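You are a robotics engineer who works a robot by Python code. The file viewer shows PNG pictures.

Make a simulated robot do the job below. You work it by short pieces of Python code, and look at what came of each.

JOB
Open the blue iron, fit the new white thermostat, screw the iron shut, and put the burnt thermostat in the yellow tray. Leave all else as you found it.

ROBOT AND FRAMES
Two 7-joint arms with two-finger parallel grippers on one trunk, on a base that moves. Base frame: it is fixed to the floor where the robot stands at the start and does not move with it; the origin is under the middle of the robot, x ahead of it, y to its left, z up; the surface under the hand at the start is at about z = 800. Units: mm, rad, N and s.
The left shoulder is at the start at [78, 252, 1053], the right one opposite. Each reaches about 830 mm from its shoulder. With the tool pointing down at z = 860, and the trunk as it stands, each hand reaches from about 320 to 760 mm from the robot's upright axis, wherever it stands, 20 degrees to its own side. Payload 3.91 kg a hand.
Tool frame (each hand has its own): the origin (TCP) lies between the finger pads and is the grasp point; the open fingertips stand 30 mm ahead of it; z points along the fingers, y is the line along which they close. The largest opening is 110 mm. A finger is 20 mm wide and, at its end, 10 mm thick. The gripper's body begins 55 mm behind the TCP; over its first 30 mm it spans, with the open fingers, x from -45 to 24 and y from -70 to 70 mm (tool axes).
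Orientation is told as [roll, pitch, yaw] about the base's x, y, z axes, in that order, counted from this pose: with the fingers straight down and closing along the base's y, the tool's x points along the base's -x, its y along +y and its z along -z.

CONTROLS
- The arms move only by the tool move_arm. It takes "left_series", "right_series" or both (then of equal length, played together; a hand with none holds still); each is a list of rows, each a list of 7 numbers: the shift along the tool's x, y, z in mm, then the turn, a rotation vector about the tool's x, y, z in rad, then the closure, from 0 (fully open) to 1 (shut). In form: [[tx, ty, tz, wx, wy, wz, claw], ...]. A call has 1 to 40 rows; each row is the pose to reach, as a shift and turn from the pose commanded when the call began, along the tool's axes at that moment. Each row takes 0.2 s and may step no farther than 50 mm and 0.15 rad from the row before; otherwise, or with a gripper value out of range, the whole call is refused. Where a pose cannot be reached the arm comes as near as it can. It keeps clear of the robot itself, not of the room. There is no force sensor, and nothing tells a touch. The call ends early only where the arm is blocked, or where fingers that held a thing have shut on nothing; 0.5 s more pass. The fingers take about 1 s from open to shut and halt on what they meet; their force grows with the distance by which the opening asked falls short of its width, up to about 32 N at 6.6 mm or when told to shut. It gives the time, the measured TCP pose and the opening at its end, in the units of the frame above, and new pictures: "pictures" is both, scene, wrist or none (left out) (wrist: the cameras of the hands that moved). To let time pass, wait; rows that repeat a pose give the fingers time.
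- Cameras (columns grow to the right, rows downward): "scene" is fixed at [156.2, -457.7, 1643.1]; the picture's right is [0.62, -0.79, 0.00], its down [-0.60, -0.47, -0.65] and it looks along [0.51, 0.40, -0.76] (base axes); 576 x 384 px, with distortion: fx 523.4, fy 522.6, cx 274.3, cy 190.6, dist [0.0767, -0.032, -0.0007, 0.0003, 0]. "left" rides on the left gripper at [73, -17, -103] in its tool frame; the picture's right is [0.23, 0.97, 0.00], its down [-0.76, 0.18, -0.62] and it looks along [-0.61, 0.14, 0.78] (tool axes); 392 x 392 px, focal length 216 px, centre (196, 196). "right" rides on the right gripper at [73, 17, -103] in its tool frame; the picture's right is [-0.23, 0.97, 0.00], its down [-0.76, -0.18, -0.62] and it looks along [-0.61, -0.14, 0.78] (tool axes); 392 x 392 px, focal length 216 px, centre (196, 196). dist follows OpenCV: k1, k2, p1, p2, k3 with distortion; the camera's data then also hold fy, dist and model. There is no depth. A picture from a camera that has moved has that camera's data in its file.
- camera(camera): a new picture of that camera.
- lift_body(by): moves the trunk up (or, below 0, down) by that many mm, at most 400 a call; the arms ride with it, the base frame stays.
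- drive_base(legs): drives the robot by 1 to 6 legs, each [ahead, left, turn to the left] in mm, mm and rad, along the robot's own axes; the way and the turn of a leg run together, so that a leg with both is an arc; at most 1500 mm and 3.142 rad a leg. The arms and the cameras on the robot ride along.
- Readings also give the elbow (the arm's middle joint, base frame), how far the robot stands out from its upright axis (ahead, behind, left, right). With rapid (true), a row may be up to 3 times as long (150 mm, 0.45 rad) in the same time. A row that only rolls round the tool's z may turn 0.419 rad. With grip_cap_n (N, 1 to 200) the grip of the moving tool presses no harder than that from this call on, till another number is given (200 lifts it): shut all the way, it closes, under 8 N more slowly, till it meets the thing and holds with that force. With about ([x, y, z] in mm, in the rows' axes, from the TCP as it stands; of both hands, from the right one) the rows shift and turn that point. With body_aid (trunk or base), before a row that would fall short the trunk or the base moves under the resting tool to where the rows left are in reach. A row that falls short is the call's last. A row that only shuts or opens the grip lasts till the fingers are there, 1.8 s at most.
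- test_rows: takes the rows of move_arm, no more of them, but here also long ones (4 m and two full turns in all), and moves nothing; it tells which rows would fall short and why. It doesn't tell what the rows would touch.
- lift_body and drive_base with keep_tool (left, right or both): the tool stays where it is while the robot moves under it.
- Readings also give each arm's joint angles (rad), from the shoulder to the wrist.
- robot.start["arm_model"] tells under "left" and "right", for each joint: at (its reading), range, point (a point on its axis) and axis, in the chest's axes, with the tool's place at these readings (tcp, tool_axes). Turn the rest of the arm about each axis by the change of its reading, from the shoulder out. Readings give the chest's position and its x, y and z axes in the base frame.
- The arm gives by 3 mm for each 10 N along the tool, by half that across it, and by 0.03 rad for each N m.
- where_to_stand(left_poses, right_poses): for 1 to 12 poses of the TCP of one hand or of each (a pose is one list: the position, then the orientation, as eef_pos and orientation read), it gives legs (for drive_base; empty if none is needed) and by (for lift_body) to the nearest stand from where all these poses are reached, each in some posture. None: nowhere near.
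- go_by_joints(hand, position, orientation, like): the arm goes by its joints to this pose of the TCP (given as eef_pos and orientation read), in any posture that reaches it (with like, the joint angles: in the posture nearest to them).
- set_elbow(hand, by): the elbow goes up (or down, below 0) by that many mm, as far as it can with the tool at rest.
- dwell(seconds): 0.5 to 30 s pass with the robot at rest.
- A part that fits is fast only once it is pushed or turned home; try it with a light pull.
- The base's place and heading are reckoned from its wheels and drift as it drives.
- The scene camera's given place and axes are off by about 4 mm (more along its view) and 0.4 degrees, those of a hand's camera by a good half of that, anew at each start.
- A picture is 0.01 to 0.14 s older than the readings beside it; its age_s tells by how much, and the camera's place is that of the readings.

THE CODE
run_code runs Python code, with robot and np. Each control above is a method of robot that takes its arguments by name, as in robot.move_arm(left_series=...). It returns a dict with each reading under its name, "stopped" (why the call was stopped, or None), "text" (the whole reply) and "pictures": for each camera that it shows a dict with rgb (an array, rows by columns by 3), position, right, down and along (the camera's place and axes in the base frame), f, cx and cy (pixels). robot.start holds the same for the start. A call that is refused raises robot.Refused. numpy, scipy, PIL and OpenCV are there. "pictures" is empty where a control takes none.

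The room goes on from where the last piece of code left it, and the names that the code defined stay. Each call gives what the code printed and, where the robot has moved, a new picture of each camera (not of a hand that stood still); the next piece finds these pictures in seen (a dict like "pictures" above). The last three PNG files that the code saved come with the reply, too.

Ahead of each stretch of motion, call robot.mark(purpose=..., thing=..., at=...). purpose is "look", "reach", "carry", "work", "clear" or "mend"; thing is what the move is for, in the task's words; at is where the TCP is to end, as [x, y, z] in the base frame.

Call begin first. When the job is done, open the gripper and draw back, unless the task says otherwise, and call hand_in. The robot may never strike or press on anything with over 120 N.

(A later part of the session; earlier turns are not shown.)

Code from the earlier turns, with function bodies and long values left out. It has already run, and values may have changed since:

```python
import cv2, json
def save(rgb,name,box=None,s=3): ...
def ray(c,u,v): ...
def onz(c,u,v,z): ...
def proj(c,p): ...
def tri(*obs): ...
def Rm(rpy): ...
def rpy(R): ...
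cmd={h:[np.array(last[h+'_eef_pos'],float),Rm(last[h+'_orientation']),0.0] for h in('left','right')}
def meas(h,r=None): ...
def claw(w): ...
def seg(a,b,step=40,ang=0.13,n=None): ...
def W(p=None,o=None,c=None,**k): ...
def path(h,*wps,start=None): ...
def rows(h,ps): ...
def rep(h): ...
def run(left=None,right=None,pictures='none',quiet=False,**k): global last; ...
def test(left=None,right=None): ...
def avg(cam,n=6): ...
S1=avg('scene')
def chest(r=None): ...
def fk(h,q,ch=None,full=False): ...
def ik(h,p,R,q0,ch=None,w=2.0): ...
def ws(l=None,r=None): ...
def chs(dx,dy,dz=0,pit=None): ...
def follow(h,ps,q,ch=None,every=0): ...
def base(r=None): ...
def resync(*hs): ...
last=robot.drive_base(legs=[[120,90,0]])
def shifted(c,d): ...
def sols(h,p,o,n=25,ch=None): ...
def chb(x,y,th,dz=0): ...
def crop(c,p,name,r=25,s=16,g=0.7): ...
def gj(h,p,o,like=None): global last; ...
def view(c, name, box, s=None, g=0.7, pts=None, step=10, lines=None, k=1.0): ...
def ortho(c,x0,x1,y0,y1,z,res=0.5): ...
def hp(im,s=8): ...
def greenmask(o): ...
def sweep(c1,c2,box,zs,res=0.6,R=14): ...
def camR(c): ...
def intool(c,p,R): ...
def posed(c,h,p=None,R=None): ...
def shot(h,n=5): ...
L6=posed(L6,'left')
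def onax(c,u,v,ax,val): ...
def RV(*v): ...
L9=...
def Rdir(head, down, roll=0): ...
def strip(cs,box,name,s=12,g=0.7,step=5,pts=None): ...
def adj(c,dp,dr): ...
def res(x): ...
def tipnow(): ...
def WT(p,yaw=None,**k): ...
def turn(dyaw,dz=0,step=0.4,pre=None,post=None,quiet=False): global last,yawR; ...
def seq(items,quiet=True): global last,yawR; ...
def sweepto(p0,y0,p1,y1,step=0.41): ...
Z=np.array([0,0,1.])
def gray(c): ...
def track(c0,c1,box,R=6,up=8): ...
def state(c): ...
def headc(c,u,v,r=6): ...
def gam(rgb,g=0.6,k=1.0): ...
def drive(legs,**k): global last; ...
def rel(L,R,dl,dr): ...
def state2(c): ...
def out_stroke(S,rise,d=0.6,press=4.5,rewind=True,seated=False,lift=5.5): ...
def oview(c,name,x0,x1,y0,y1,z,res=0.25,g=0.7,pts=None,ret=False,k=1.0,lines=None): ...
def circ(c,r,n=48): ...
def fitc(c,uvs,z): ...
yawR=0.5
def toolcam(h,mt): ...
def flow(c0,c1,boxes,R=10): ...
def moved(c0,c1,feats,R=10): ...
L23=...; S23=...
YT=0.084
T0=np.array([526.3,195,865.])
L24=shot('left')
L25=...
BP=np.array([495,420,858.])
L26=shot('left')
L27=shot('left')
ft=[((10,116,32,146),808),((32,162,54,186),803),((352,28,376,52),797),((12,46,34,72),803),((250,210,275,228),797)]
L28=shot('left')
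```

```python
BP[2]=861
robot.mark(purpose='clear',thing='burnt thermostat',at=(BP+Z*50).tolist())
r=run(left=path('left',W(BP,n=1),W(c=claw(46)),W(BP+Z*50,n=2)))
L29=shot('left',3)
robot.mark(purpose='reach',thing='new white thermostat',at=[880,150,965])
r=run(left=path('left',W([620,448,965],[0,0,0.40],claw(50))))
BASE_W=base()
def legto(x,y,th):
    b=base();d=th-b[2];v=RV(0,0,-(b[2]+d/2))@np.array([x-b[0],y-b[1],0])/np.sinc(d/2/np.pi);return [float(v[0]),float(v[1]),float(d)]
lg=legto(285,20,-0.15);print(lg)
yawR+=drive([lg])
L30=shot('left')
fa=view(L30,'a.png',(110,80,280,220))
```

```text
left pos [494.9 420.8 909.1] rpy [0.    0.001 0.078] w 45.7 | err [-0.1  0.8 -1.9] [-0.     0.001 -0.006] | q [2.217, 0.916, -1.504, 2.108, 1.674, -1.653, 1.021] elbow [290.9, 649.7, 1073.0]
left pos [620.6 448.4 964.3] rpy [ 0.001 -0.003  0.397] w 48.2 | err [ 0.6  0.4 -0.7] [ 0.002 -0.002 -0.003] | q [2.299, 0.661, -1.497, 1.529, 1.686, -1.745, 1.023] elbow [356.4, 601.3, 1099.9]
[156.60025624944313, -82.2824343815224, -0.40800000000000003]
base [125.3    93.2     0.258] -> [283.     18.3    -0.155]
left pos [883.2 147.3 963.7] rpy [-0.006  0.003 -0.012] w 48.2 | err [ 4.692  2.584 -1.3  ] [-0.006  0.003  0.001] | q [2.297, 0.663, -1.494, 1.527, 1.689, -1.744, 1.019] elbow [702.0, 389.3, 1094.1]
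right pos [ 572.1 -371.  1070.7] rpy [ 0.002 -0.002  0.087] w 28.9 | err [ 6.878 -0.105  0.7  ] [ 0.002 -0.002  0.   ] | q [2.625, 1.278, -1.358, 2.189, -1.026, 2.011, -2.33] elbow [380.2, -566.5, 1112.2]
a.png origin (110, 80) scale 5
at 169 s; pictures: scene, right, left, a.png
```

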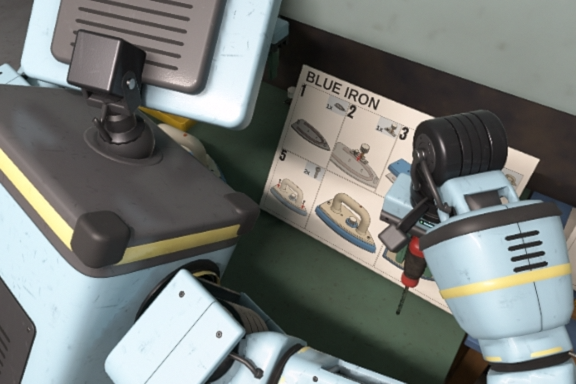

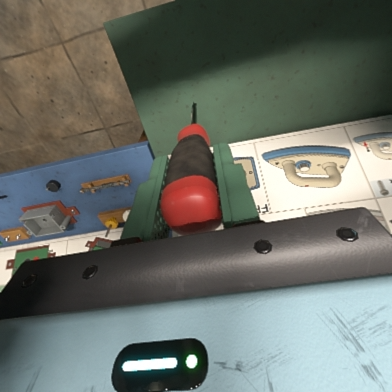

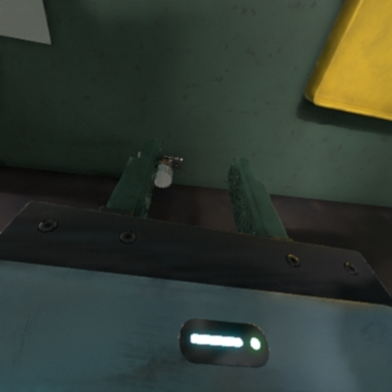

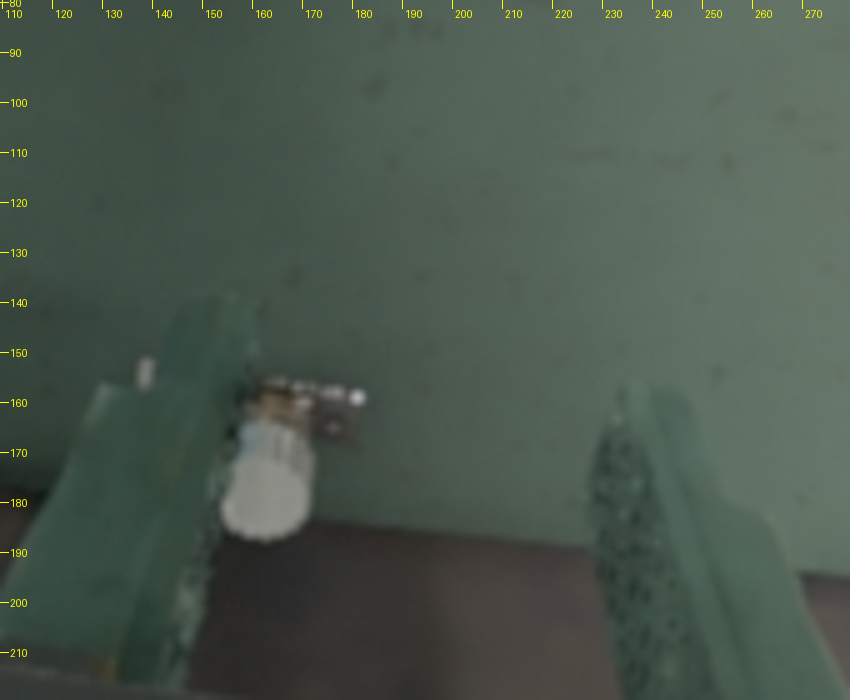

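```python
for h in cmd: cmd[h][0]=cmd[h][0]+[5.3,0.5,0]
L30=posed(L30,'left')
print('knob',onz(L30,*fa(264,498),846),'plate corner',onz(L30,*fa(360,395),799),onz(L30,*fa(145,360),799))
print('table back edge',onz(L30,0,166,797),onz(L30,*fa(500,538),797),onz(L30,391,205,797))
f1=view(L9,'a.png',(0,0,392,200),s=3,step=20,g=0.55)
for H in(900,1000,1100,1200): print(H,onz(S1,240,0,H),onz(S1,575,110,H))
print(onz(S1,168,42,795),onz(S1,285,91,795),onz(S1,533,190,795))
f2=view(L30,'b.png',(0,130,392,260),s=3,step=20,g=0.5)
f3=view(L6,'c.png',(150,0,392,200),s=4,step=20,g=0.55)
```

```text
knob [966.673 120.755 846.   ] plate corner [959.337 141.048 799.   ] [961.345  81.759 799.   ]
table back edge [1028.673 -112.715  797.   ] [1000.326  192.267  797.   ] [971.359 495.597 797.   ]
a.png origin (0, 0) scale 3
900 [1115.901  409.798  900.   ] [1210.186 -427.408  900.   ]
1000 [ 986.753  293.058 1000.   ] [1068.349 -431.484 1000.   ]
1100 [ 857.605  176.317 1100.   ] [ 926.513 -435.561 1100.   ]
1200 [ 728.456   59.577 1200.   ] [ 784.677 -439.637 1200.   ]
[963.118 547.471 795.   ] [996.515 166.51  795.   ] [1055.143 -439.764  795.   ]
b.png origin (0, 130) scale 3
c.png origin (150, 0) scale 4
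at 169 s; pictures: a.png, b.png, c.png
```

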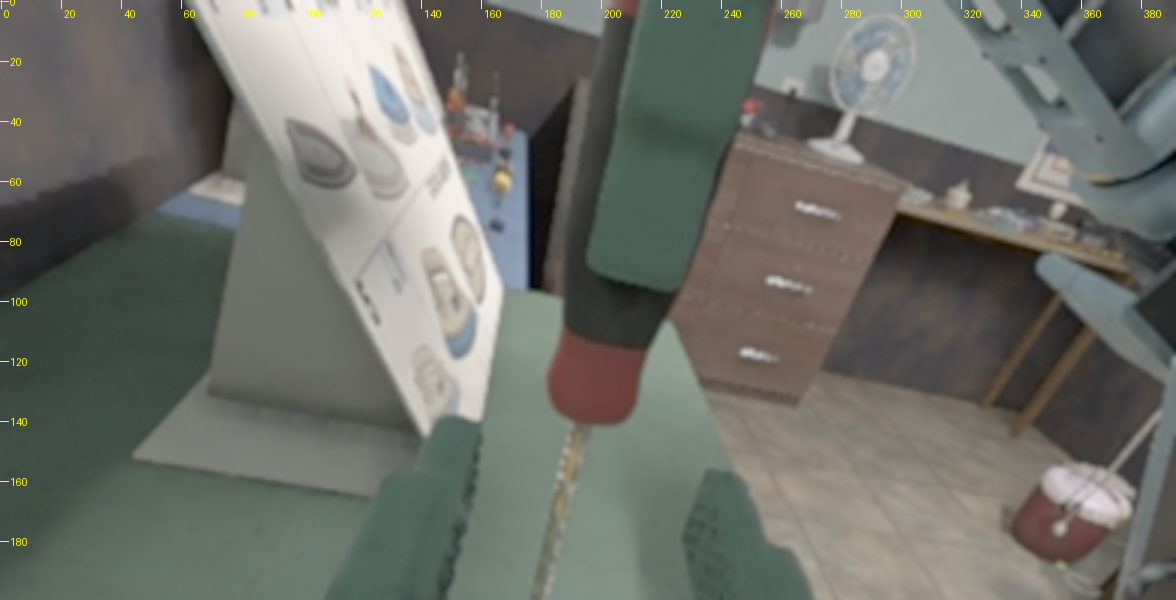

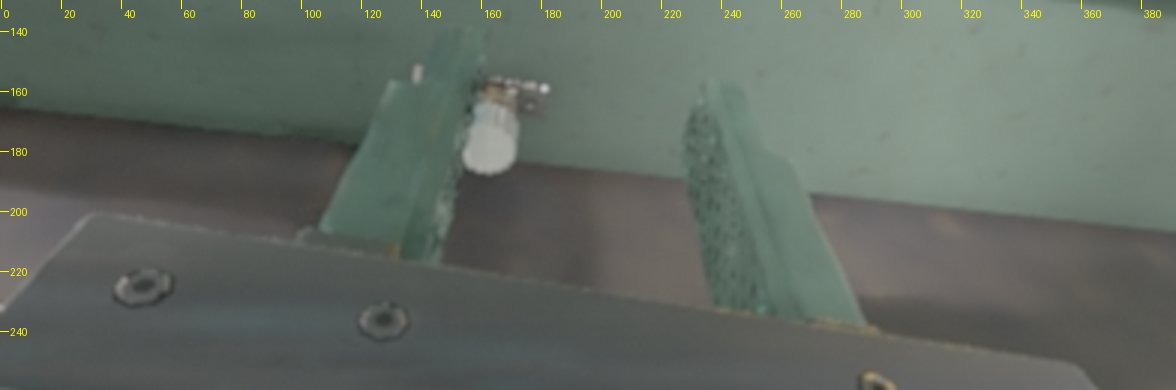

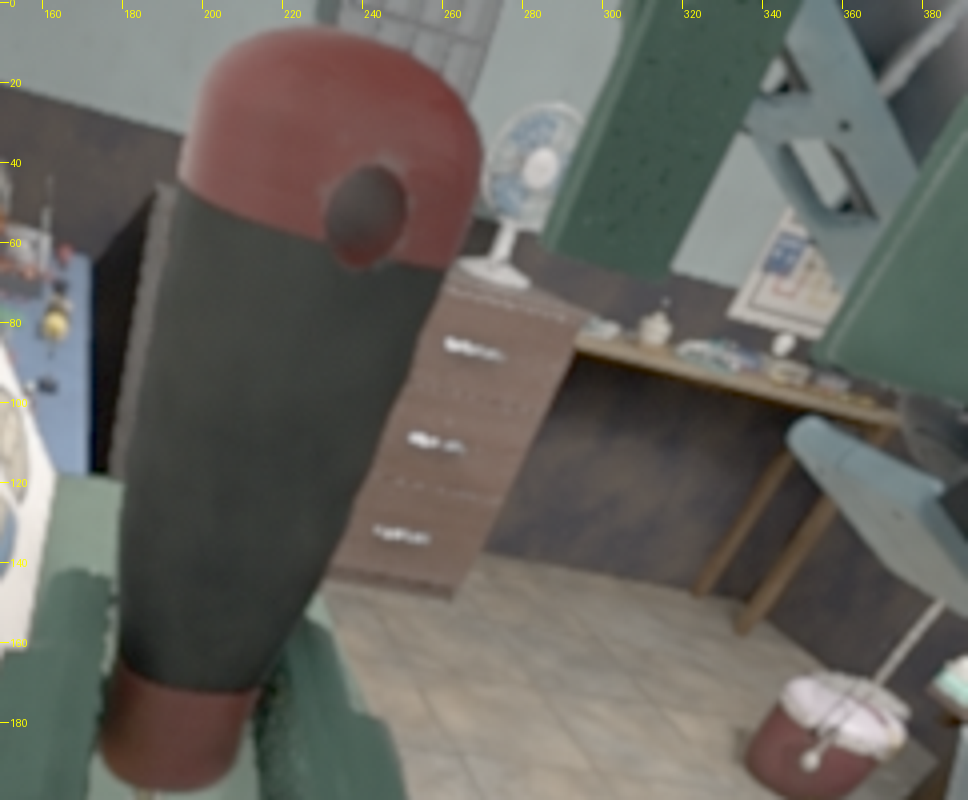

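```python
a=onz(L6,*f3(490,553),0);b=onz(L6,*f3(680,588),0);print(a,b)
n=np.cross(b-a,Z);n/=np.linalg.norm(n)
for xy in[(10,92),(175,132),(680,273),(735,287)]:
    o,d=ray(L6,*f3(*xy));p=o+d*((a-o)@n)/(d@n);print(p)
H=p[2]
for H in(H-10,H,H+10):
    A,B=onz(S1,240,0,H),onz(S1,575,110,H);print(H,'wall x at y=120:',A[0]+(B[0]-A[0])*(120-A[1])/(B[1]-A[1]))
```

```text
[ -802.192 -2849.182     0.   ] [-1664.953 -2957.223     0.   ]
[ 1079.588 -2613.532   964.145]
[  643.38  -2668.157   979.092]
[ -986.507 -2872.263   988.886]
[-1194.33  -2898.288   993.534]
983.5343480588676 wall x at y=120: 1029.6723426415642
993.5343480588676 wall x at y=120: 1015.4428022233084
1003.5343480588676 wall x at y=120: 1001.2132618050525
at 169 s; pictures: none, as the robot has not moved
```

```python
PT=-0.27;YN=0.034
RN=Rm([0,PT,YN]);KN=np.array([966.7,120.8,838.5])
N0=KN-21*RN[:,2]
pl=path('left',W(N0+[-8,0,42],RN,claw(46),step=30))
x=test(pl+path('left',W(N0),start=pl[-1]))
if 'every row' in x['text']:
    robot.mark(purpose='reach',thing='new white thermostat',at=N0.tolist())
    r=run(pl)
    L31=shot('left')
    fa=view(L31,'a.png',(140,85,240,175),step=5,g=0.8)
```

```text
every row is in reach
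left pos [951.5 121.9 900.1] rpy [-0.006 -0.268  0.037] w 45.4 | err [-1.602  1.29  -0.639] [-0.006  0.002  0.001] | q [2.189, 0.588, -1.548, 1.457, 1.37, -1.484, 1.061] elbow [716.3, 365.4, 1065.9]
a.png origin (140, 85) scale 10
at 170 s; pictures: scene, left, a.png
```

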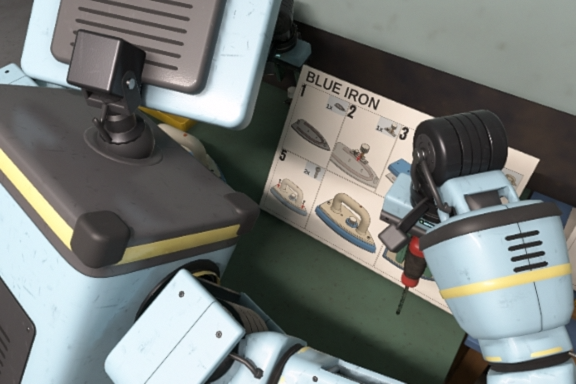

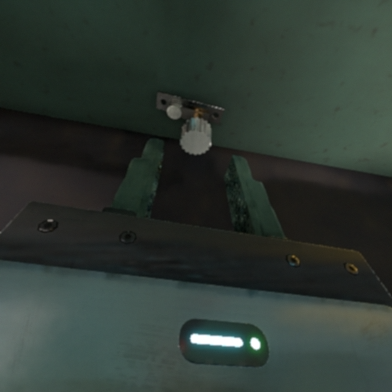

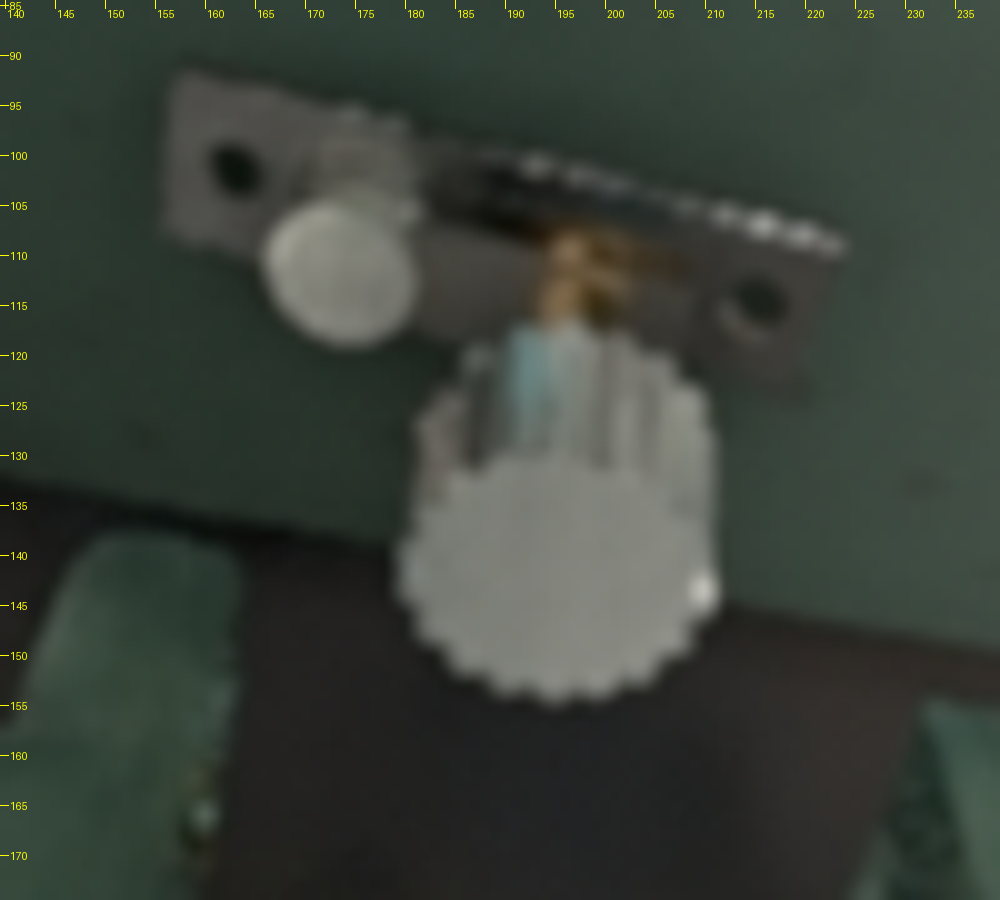

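```python
kn=[fa(*p) for p in[(397,570),(425,500),(500,460),(580,460),(660,490),(717,590),(690,650),(560,702),(450,665)]]
for z in(845,848,851):
    a=onz(L31,*fa(235,170),z-46.4);b=onz(L31,*fa(757,305),z-46.4)
    print(z,fitc(L31,kn,z),a,b,np.linalg.norm(a-b),np.arctan2(a[0]-b[0],b[1]-a[1]))
print(tri((L31,*fa(556,580)),(L30,264/5+109.5,498/5+79.5)))
print('ref holes',onz(L24,176,137.8,806.1),onz(L24,233.5,150.3,806.1))
```

```text
845 (array([968.327, 120.328,  12.533]), 0.32) [969.519  87.69  798.6  ] [968.788 136.932 798.6  ] 49.24810500736534 0.014853907523679443
848 (array([965.839, 119.884,  12.256]), 0.31) [967.646  87.897 801.6  ] [966.926 136.328 801.6  ] 48.43603837054307 0.014853907523678756
851 (array([963.351, 119.441,  11.978]), 0.3) [965.773  88.105 804.6  ] [965.065 135.724 804.6  ] 47.62397173372081 0.014853907523678045
(array([968.747, 120.534, 843.436]), [0.3, 0.3])
ref holes [527.033 178.673 806.1  ] [522.972 226.245 806.1  ]
at 170 s; pictures: none, as the robot has not moved
```

```python
YN=0.017;RN=Rm([0,PT,YN]);KN=np.array([965.3,119.8,840.5]);N0=KN-21*RN[:,2]
robot.mark(purpose='reach',thing='new white thermostat',at=N0.tolist())
r=run(left=path('left',W(N0,RN,claw(38),n=3),W(c=1.0)))
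L32=shot('left')
if 19<last['left_width']<25:
    robot.mark(purpose='carry',thing='new white thermostat',at=[532,195,880])
    r=run(left=path('left',W(N0+[-3,0,25],n=2),W([850,140,985],[0,PT,-0.5],n=5)))
    L33=shot('left')
    fa=strip([L32,L33],(140,95,245,200),'a.png',s=7,step=10,g=0.8)
```

```text
left pos [958.3 123.7 859.6] rpy [-0.006 -0.269  0.021] w 21.4 | err [-1.399  3.995 -1.139] [-0.006  0.001  0.002] | q [2.14, 0.578, -1.59, 1.422, 1.342, -1.403, 1.038] elbow [715.0, 369.0, 1052.3]
left pos [847.3 142.7 982.9] rpy [-0.001 -0.272 -0.501] w 21.4 | err [-2.7  2.7 -2.1] [-0.002 -0.001 -0.001] | q [2.309, 0.826, -1.438, 1.88, 1.58, -1.571, 0.714] elbow [676.2, 436.7, 1098.9]
a.png origin (140, 95) scale 7 panel 735
at 174 s; pictures: scene, left, a.png
```

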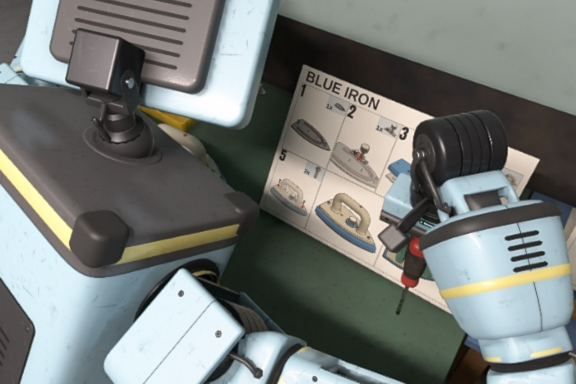

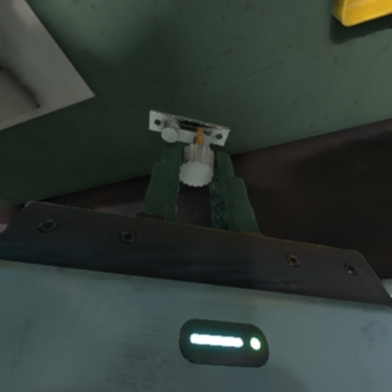

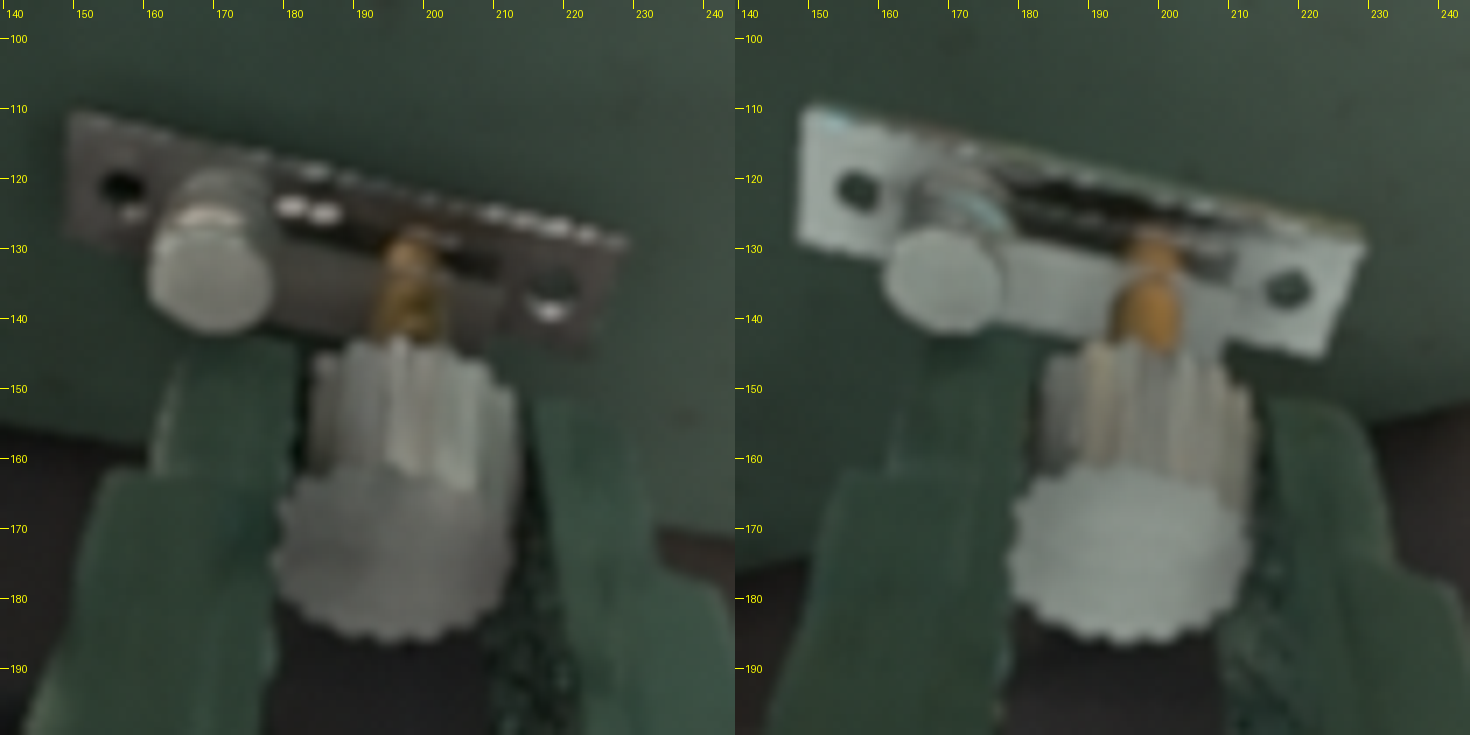

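```python
hA_uv=fa(858,191);hB_uv=fa(1288,289)   # A: hole by the stack (goes to the heel), B: the other
lg=legto(*BASE_W);print(lg)
yawR+=drive([lg])
e=meas('left')[0]-cmd['left'][0];e2=meas('right')[0]-cmd['right'][0]
sh=((e-[-1,0.7,0])+(e2-[1.2,0.8,0]))/2*[1,1,0];print('shift',sh)
for h in cmd: cmd[h][0]=cmd[h][0]+sh
YF=0.085-np.pi;RF=Rm([0,PT,YF])
F0=np.array([525.7,194.9,844])-21*RF[:,2]
pl=path('left',W([565,320,985],[0,PT,-1.5],ang=.145),W(F0+[0,20,85],[0,PT,-2.75],ang=.145),W(F0+Z*40,RF,ang=.145))
x=test(pl);print(len(pl),F0)
```

```text
[-155.02399327428233, 83.72762186530063, 0.41300000000000003]
base [283.3    18.1    -0.155] -> [126.1    93.3     0.256]
left pos [591.7 431.7 986.3] rpy [-0.003 -0.273 -0.089] w 21.4 | err [-5.204  0.24   1.3  ] [-0.003 -0.003 -0.001] | q [2.309, 0.826, -1.44, 1.878, 1.58, -1.571, 0.714] elbow [315.1, 637.5, 1098.3]
right pos [ 542.9 -146.4 1071.8] rpy [ 0.002 -0.004  0.497] w 28.9 | err [-1.717  1.69   1.8  ] [ 0.004 -0.003 -0.001] | q [2.623, 1.279, -1.36, 2.19, -1.03, 2.009, -2.332] elbow [446.7, -402.6, 1115.2]
shift [-3.56   0.215  0.   ]
every row is in reach
22 [531.281 195.376 864.239]
at 176 s; pictures: scene, right, left
```

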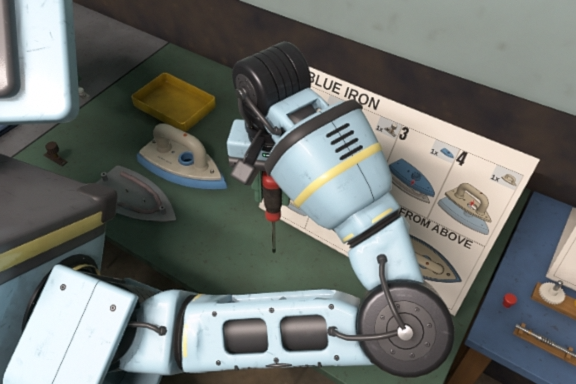

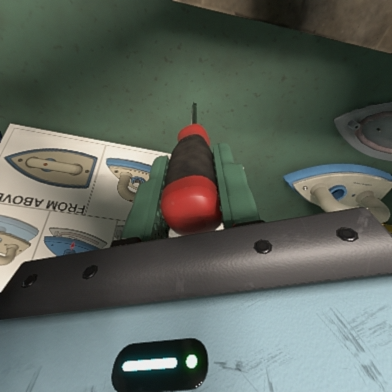

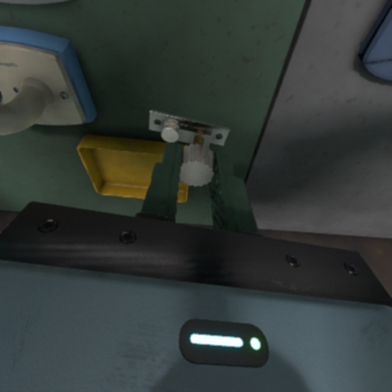

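```python
robot.mark(purpose='carry',thing='new white thermostat',at=F0.tolist())
r=run(pl)
L34=shot('left')
fa=view(L34,'a.png',(60,30,330,170),s=5,g=0.7)
fb=view(L34,'b.png',(140,80,240,155),step=5,s=12,g=0.7)
```

```text
left pos [530.1 196.1 902.2] rpy [ 0.    -0.269 -3.062] w 21.4 | err [-1.181  0.724 -2.039] [ 0.    -0.001 -0.005] | q [2.129, 0.197, -1.457, 1.682, 1.833, -1.749, -1.796] elbow [450.0, 477.1, 1052.1]
a.png origin (60, 30) scale 5
b.png origin (140, 80) scale 12
at 180 s; pictures: scene, left, a.png, b.png
```

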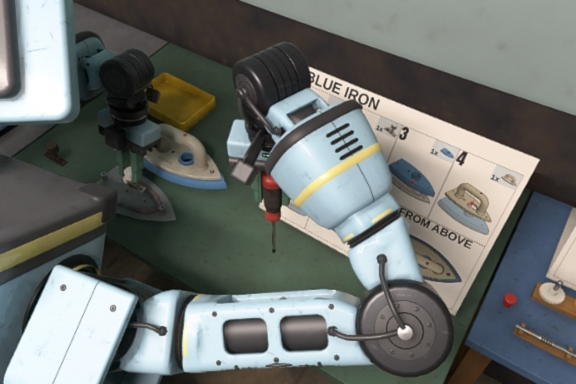

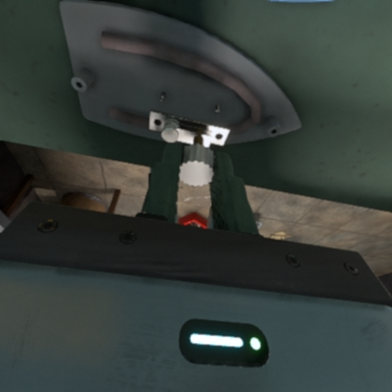

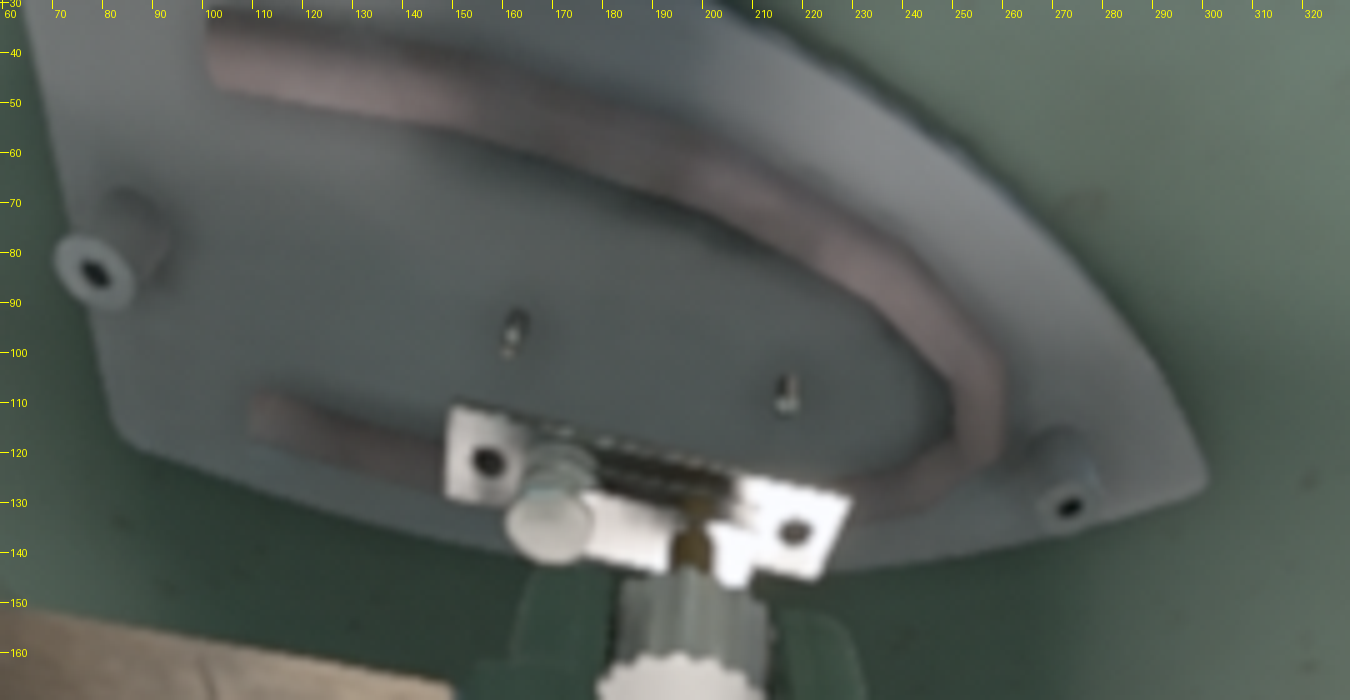

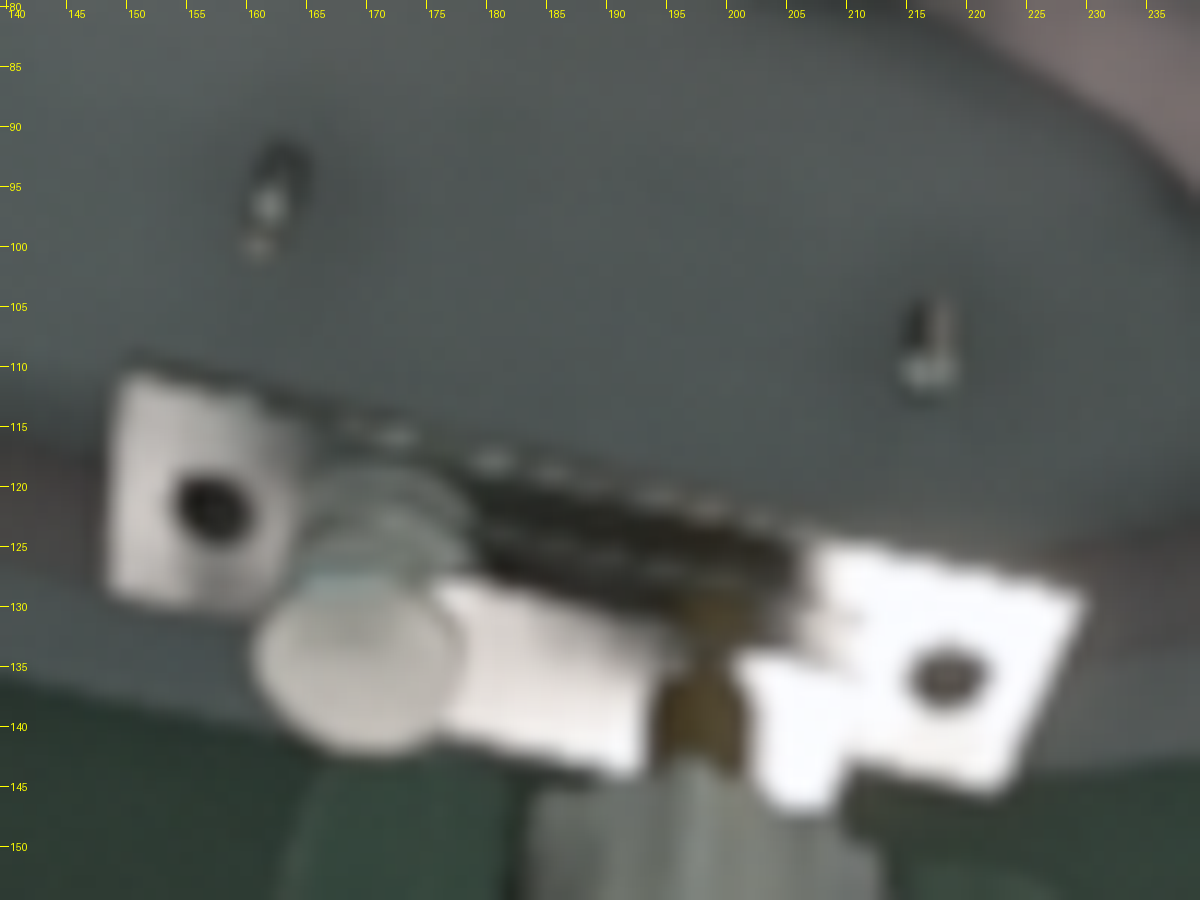

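```python
g24=lambda x,y:(x/4+39.5,y/4+49.5)
hB0=onz(L24,176,137.8,806.1);hA0=onz(L24,233.5,150.3,806.1)
def side(p,a,b): u=(b-a)[:2]/np.linalg.norm((b-a)[:2]);d=(p-a)[:2];return round(float(u[0]*d[1]-u[1]*d[0]),2),round(float(u@d),2)
for z in(818,820,822):
    fb0=onz(L24,*g24(249,324),z);rb0=onz(L24,*g24(1084,501),z)
    print(z,fb0,rb0,np.linalg.norm(fb0-rb0),side(hB0,fb0,rb0),side(hA0,fb0,rb0),side(onz(L24,*g24(106,251),804),fb0,rb0))
for z in(818,820,822,824):
    f_=onz(L34,*fa(1069,508),z);r_=onz(L34,*fa(95,273),z)
    pB=onz(L34,*fb(930,318),z-15.8);pA=onz(L34,*fb(283,165),z-15.8)
    print(z,f_,r_,np.linalg.norm(f_-r_),'pins',pB,pA,side(pB,f_,r_),side(pA,f_,r_))
for z in(843,845,847,849):
    a=onz(L34,*fb(212,510),z);b=onz(L34,*fb(948,679),z);print(z,b,a,np.linalg.norm(a-b))
```

```text
818 [532.763 126.296 818.   ] [518.678 291.599 818.   ] 165.90196841585896 (1.26, 52.67) (1.27, 100.42) (1.57, -30.13)
820 [531.726 126.904 820.   ] [517.829 290.003 820.   ] 163.68994217031417 (0.28, 51.98) (0.29, 99.73) (0.59, -30.83)
822 [530.689 127.513 822.   ] [516.979 288.408 822.   ] 161.47791592476935 (-0.7, 51.29) (-0.69, 99.03) (-0.39, -31.52)
818 [528.73  127.035 818.   ] [515.068 293.027 818.   ] 166.55364325214887 pins [525.504 180.123 802.2  ] [520.881 228.746 802.2  ] (-1.14, 53.17) (-0.52, 102.01)
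820 [529.917 128.162 820.   ] [516.42  292.155 820.   ] 164.5474103102642 pins [526.624 180.569 804.2  ] [522.051 228.656 804.2  ] (-1.02, 52.5) (-0.4, 100.8)
822 [531.105 129.289 822.   ] [517.772 291.283 822.   ] 162.54117736837938 pins [527.744 181.014 806.2  ] [523.222 228.567 806.2  ] (-0.89, 51.83) (-0.29, 99.59)
824 [532.292 130.416 824.   ] [519.124 290.41  824.   ] 160.53494442649466 pins [528.864 181.46  808.2  ] [524.393 228.478 808.2  ] (-0.77, 51.15) (-0.17, 98.38)
843 [524.823 178.421 843.   ] [520.873 227.084 843.   ] 48.82278657032021
845 [526.276 179.02  845.   ] [522.382 226.992 845.   ] 48.13044250743188
847 [527.73  179.618 847.   ] [523.891 226.901 847.   ] 47.438098444543556
849 [529.183 180.216 849.   ] [525.401 226.809 849.   ] 46.74575438165518
at 180 s; pictures: none, as the robot has not moved
```

```python
F1=cmd['left'][0]+[-0.2,1.35,-39.1]
r=run(left=path('left',W(F1+Z*11,n=3)))
L35=shot('left')
fa=view(L35,'a.png',(50,50,310,190),s=5,g=0.7,pts=[[530.8,129.0,821.5],[517.45,291.5,821.5]])
fb=view(L35,'b.png',(140,90,240,155),step=5,s=12,g=0.7,pts=[[527,180.7,805.5],[522.8,228.4,805.5],[527,180.7,814],[522.8,228.4,814]])
def dark(c,u,v,r=4):
    g=gray(c)
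    for _ in range(3):
        U,V=np.meshgrid(np.arange(-r,r+.01,.25),np.arange(-r,r+.01,.25))
        p=cv2.remap(g,(U+u).astype(np.float32),(V+v).astype(np.float32),cv2.INTER_CUBIC);m=U*U+V*V<=r*r
        th=(p[m].min()+np.percentile(p[m],85))/2;w=np.clip(th-p,0,None)*m;u+=(w*U).sum()/w.sum();v+=(w*V).sum()/w.sum()
    return np.array([u,v])
def bosses(c,f,r,D=163.0):
    a=dark(c,*proj(c,f));b=dark(c,*proj(c,r));z=820.
    d=np.linalg.norm(onz(c,*a,z)-onz(c,*b,z));z=c['position'][2]-(c['position'][2]-z)*D/d
    return onz(c,*a,z),onz(c,*b,z)
for c in(L23,L24,L25,L26,L34,L35): print(bosses(c,[531,128,821],[517.5,290.5,821]))
```

```text
left pos [530.2 197.4 876.9] rpy [ 0.    -0.267 -3.056] w 21.4 | err [-0.881  0.674  0.761] [ 0.    -0.003  0.001] | q [2.086, 0.206, -1.484, 1.691, 1.784, -1.719, -1.803] elbow [448.1, 478.2, 1035.7]
a.png origin (50, 50) scale 5
b.png origin (140, 90) scale 12
(array([532.276, 127.182, 821.005]), array([518.765, 289.621, 821.005]))
(array([531.453, 127.32 , 820.716]), array([517.731, 289.742, 820.716]))
(array([531.672, 127.344, 821.734]), array([518.072, 289.775, 821.734]))
(array([533.402, 128.746, 820.612]), array([514.833, 290.685, 820.612]))
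(array([530.992, 128.88 , 821.675]), array([517.335, 291.306, 821.675]))
(array([531.215, 128.304, 819.644]), array([517.994, 290.767, 819.644]))
at 181 s; pictures: scene, left, a.png, b.png
```

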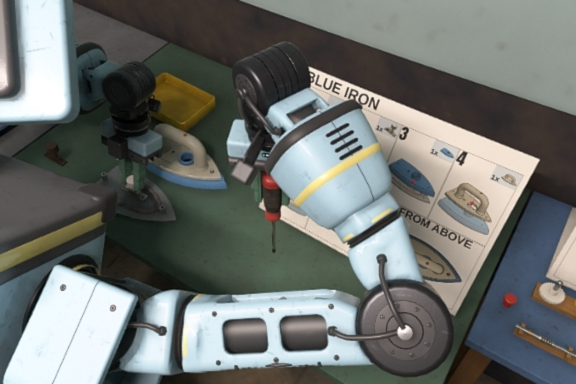

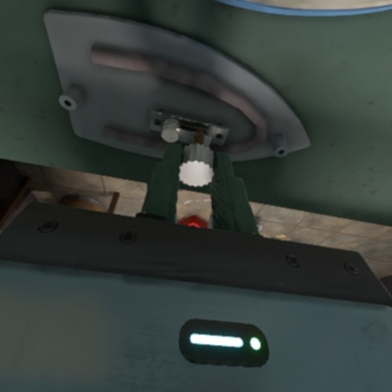

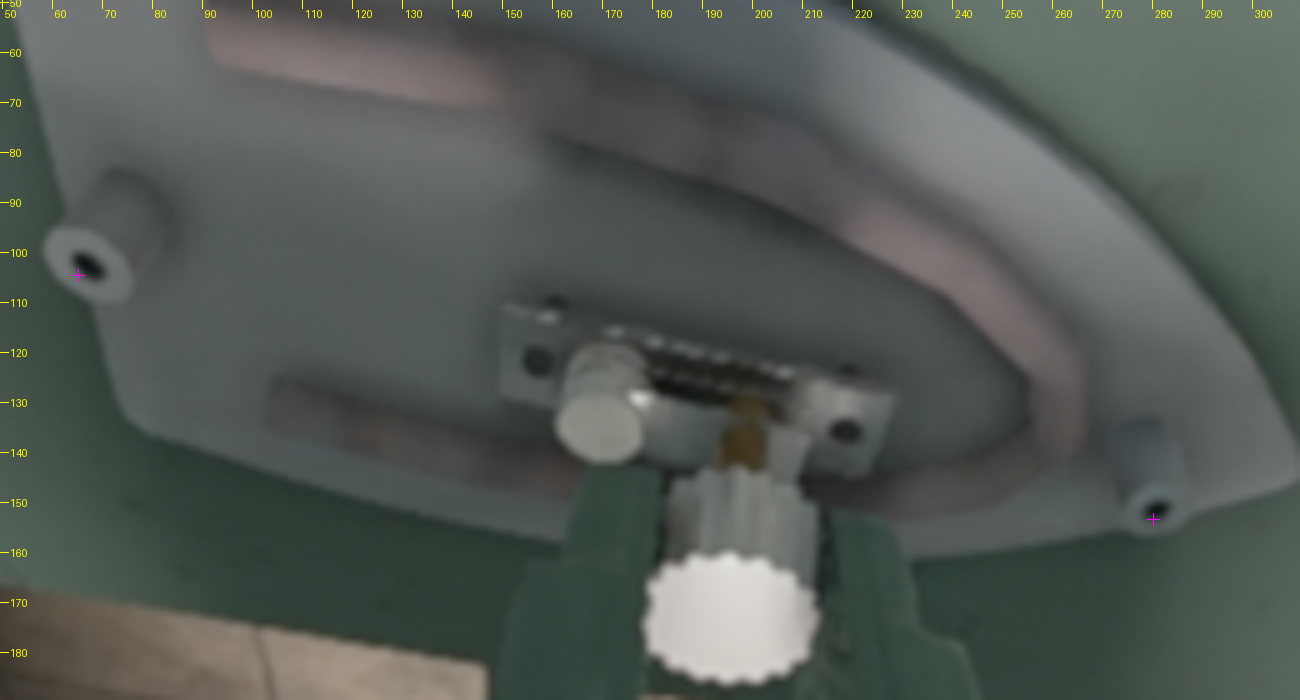

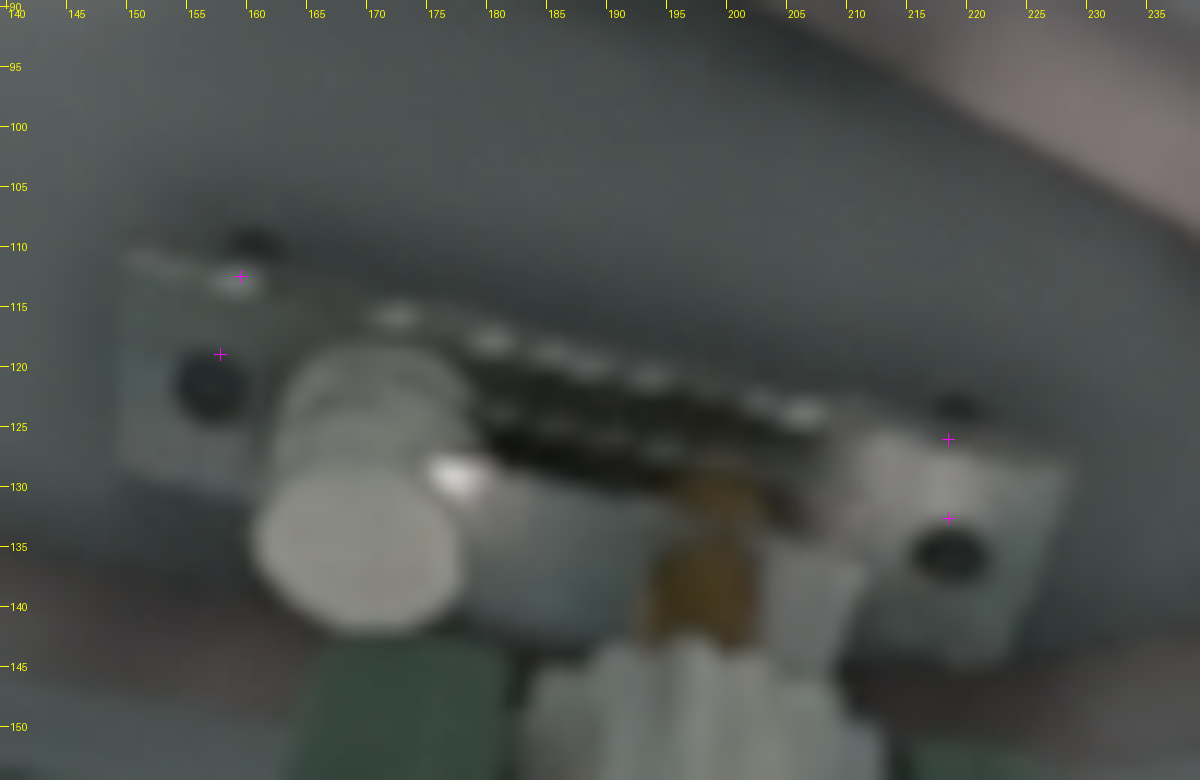

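```python
F1=cmd['left'][0]+[0.3,-0.6,-12.9]
robot.mark(purpose='work',thing='new white thermostat',at=F1.tolist())
r=run(left=path('left',W(F1+Z*11,n=1),W(F1+Z*5,n=3)))
L36=shot('left')
fb=view(L36,'b.png',(140,90,240,155),step=5,s=12,g=0.7)
def fitstate(c):
    f,r=bosses(c,[531,128,820],[517.5,290.5,820]);u=(r-f)/163
    a=onz(c,157.1,121.9,810);b=onz(c,218.5,136,810);z=c['position'][2]-(c['position'][2]-810)*47.75/np.linalg.norm(a-b)
    a=onz(c,157.1,121.9,z);b=onz(c,218.5,136,z)
    print('bosses',f,r,'| to go B',f+51.8*u-14.5*Z-b,'A',f+99.55*u-14.5*Z-a,'| in hand',track(L35,c,(158,125,180,146),R=4),track(L35,c,(176,158,215,190),R=4))
fitstate(L35);fitstate(L36)
```

```text
left pos [530.8 197.3 867.4] rpy [ 0.    -0.267 -3.056] w 21.4 | err [-0.581  1.174 -0.839] [ 0.    -0.003  0.001] | q [2.07, 0.202, -1.492, 1.688, 1.766, -1.709, -1.808] elbow [449.8, 479.1, 1031.3]
b.png origin (140, 90) scale 12
bosses [531.216 128.301 819.641] [518.005 290.765 819.641] | to go B [  0.003  -0.825 -12.949] A [ -0.001  -0.826 -12.949] | in hand (array([0., 0.]), 1.0) (array([0., 0.]), 1.0)
bosses [530.675 128.845 821.381] [517.52  291.313 821.381] | to go B [-0.82   0.32  -3.309] A [-0.808  0.321 -3.309] | in hand (array([-0.625,  0.25 ]), 0.88) (array([ 0.   , -0.125]), 1.0)
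at 183 s; pictures: scene, left, b.png
```

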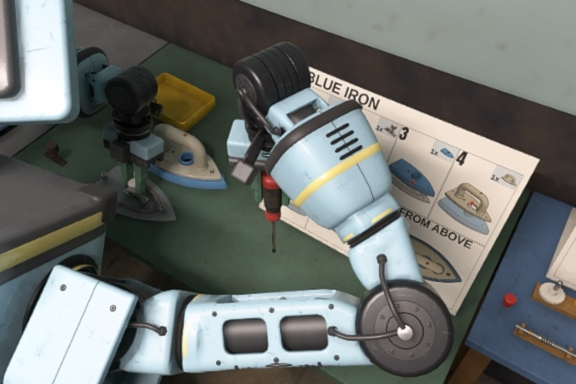

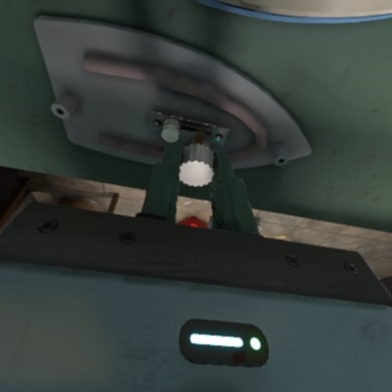

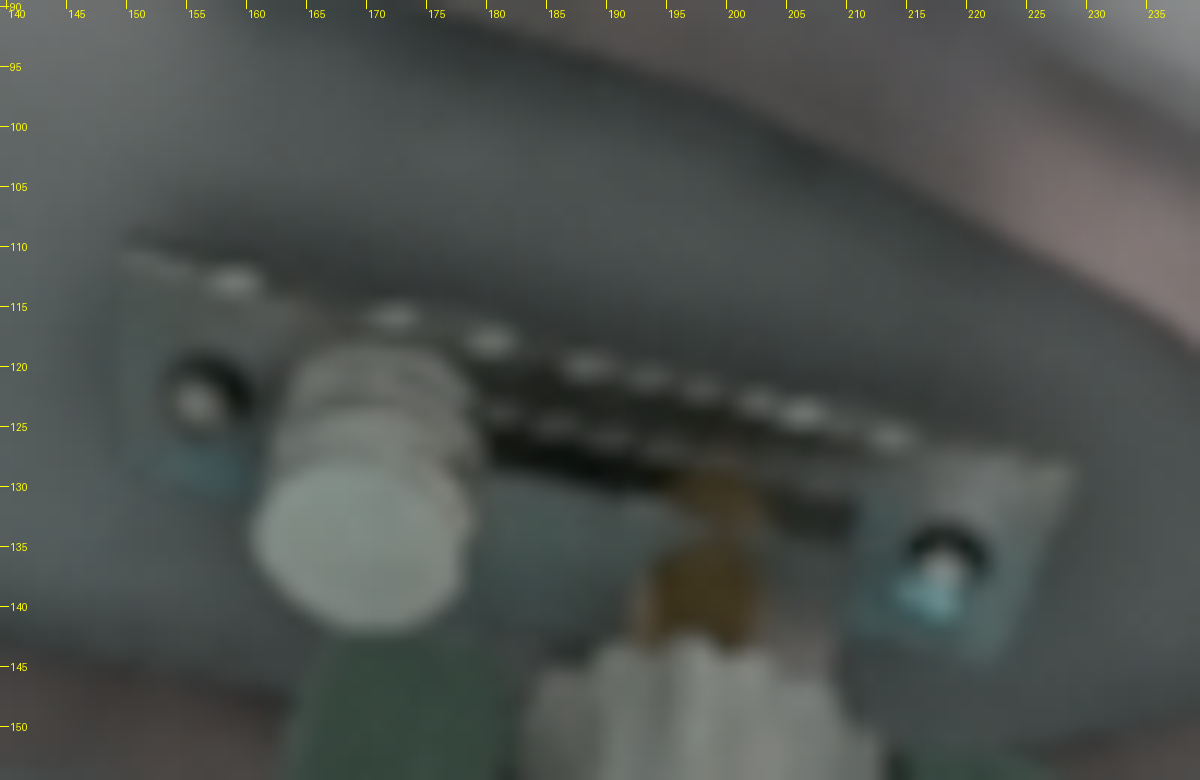

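```python
F2=cmd['left'][0]+[-0.5,0.25,-3.3]
r=run(left=path('left',W(F2,n=2),W(F2-Z*4.5,n=2)))
L37=shot('left');fitstate(L37)
fb=view(L37,'b.png',(140,90,240,155),step=5,s=12,g=0.7)
```

```text
left pos [529.6 195.8 865.8] rpy [-0.002 -0.267 -3.058] w 21.4 | err [-1.281 -0.576  5.361] [ 0.002 -0.003 -0.002] | q [2.065, 0.202, -1.496, 1.689, 1.759, -1.707, -1.808] elbow [449.5, 477.5, 1029.0]
bosses [531.05  128.995 816.223] [517.794 291.455 816.223] | to go B [ 0.022  0.218 -0.667] A [ 0.005  0.216 -0.667] | in hand (array([-0.75 ,  0.125]), 0.85) (array([ 0.125, -0.125]), 0.99)
b.png origin (140, 90) scale 12
at 184 s; pictures: scene, b.png
```

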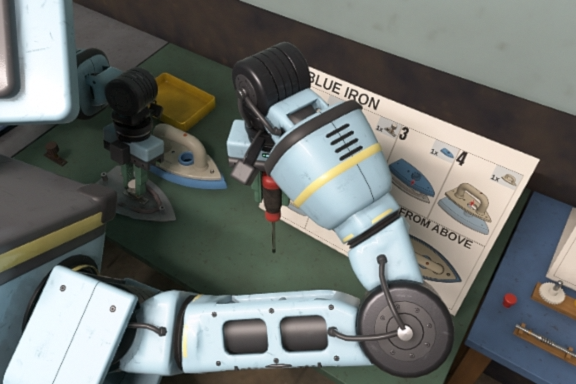

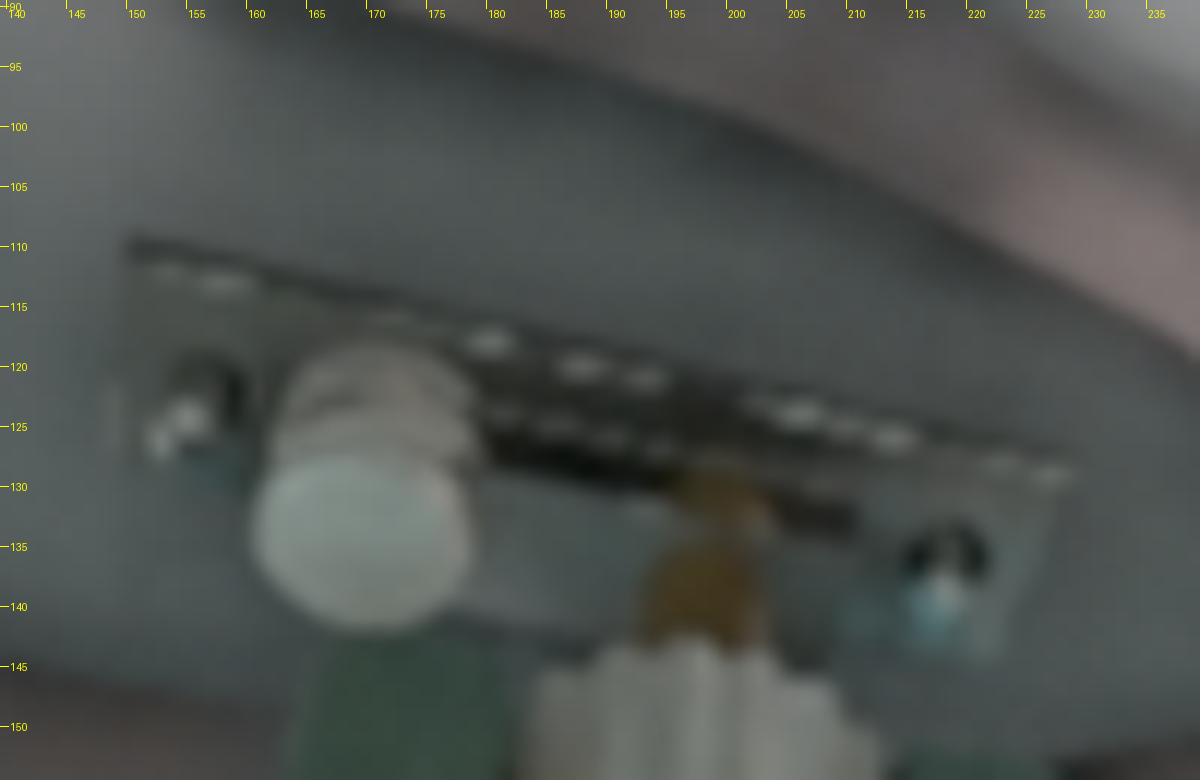

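```python
r=run(left=path('left',W(F2-Z*7,n=1)))
L38=shot('left');fitstate(L38)
r=run(left=path('left',W(F2+Z*1.5,n=3)))
L39=shot('left');fitstate(L39)
fb=strip([L37,L38,L39],(200,115,240,155),'b.png',s=12)
```

```text
left pos [529.6 195.8 865.8] rpy [-0.001 -0.266 -3.058] w 21.4 | err [-1.281 -0.576  7.861] [ 0.001 -0.004 -0.002] | q [2.063, 0.202, -1.494, 1.688, 1.759, -1.707, -1.808] elbow [449.5, 477.5, 1029.0]
bosses [526.695 128.872 818.122] [513.92  291.371 818.122] | to go B [-4.179  0.107  3.732] A [-4.056  0.117  3.732] | in hand (array([-0.75,  0.  ]), 0.86) (array([ 0.125, -0.125]), 0.99)
left pos [529.3 196.9 865.3] rpy [ 0.001 -0.266 -3.058] w 21.4 | err [-1.581  0.524 -1.139] [-0.001 -0.004 -0.001] | q [2.063, 0.204, -1.491, 1.691, 1.761, -1.709, -1.806] elbow [449.1, 478.2, 1030.3]
bosses [531.114 128.876 821.856] [517.91  291.34  821.856] | to go B [ 0.103  0.1   -1.034] A [ 0.101  0.1   -1.034] | in hand (array([-0.875, -0.125]), 0.86) (array([ 0.125, -0.125]), 0.99)
b.png origin (200, 115) scale 12 panel 480
at 185 s; pictures: scene, b.png
```

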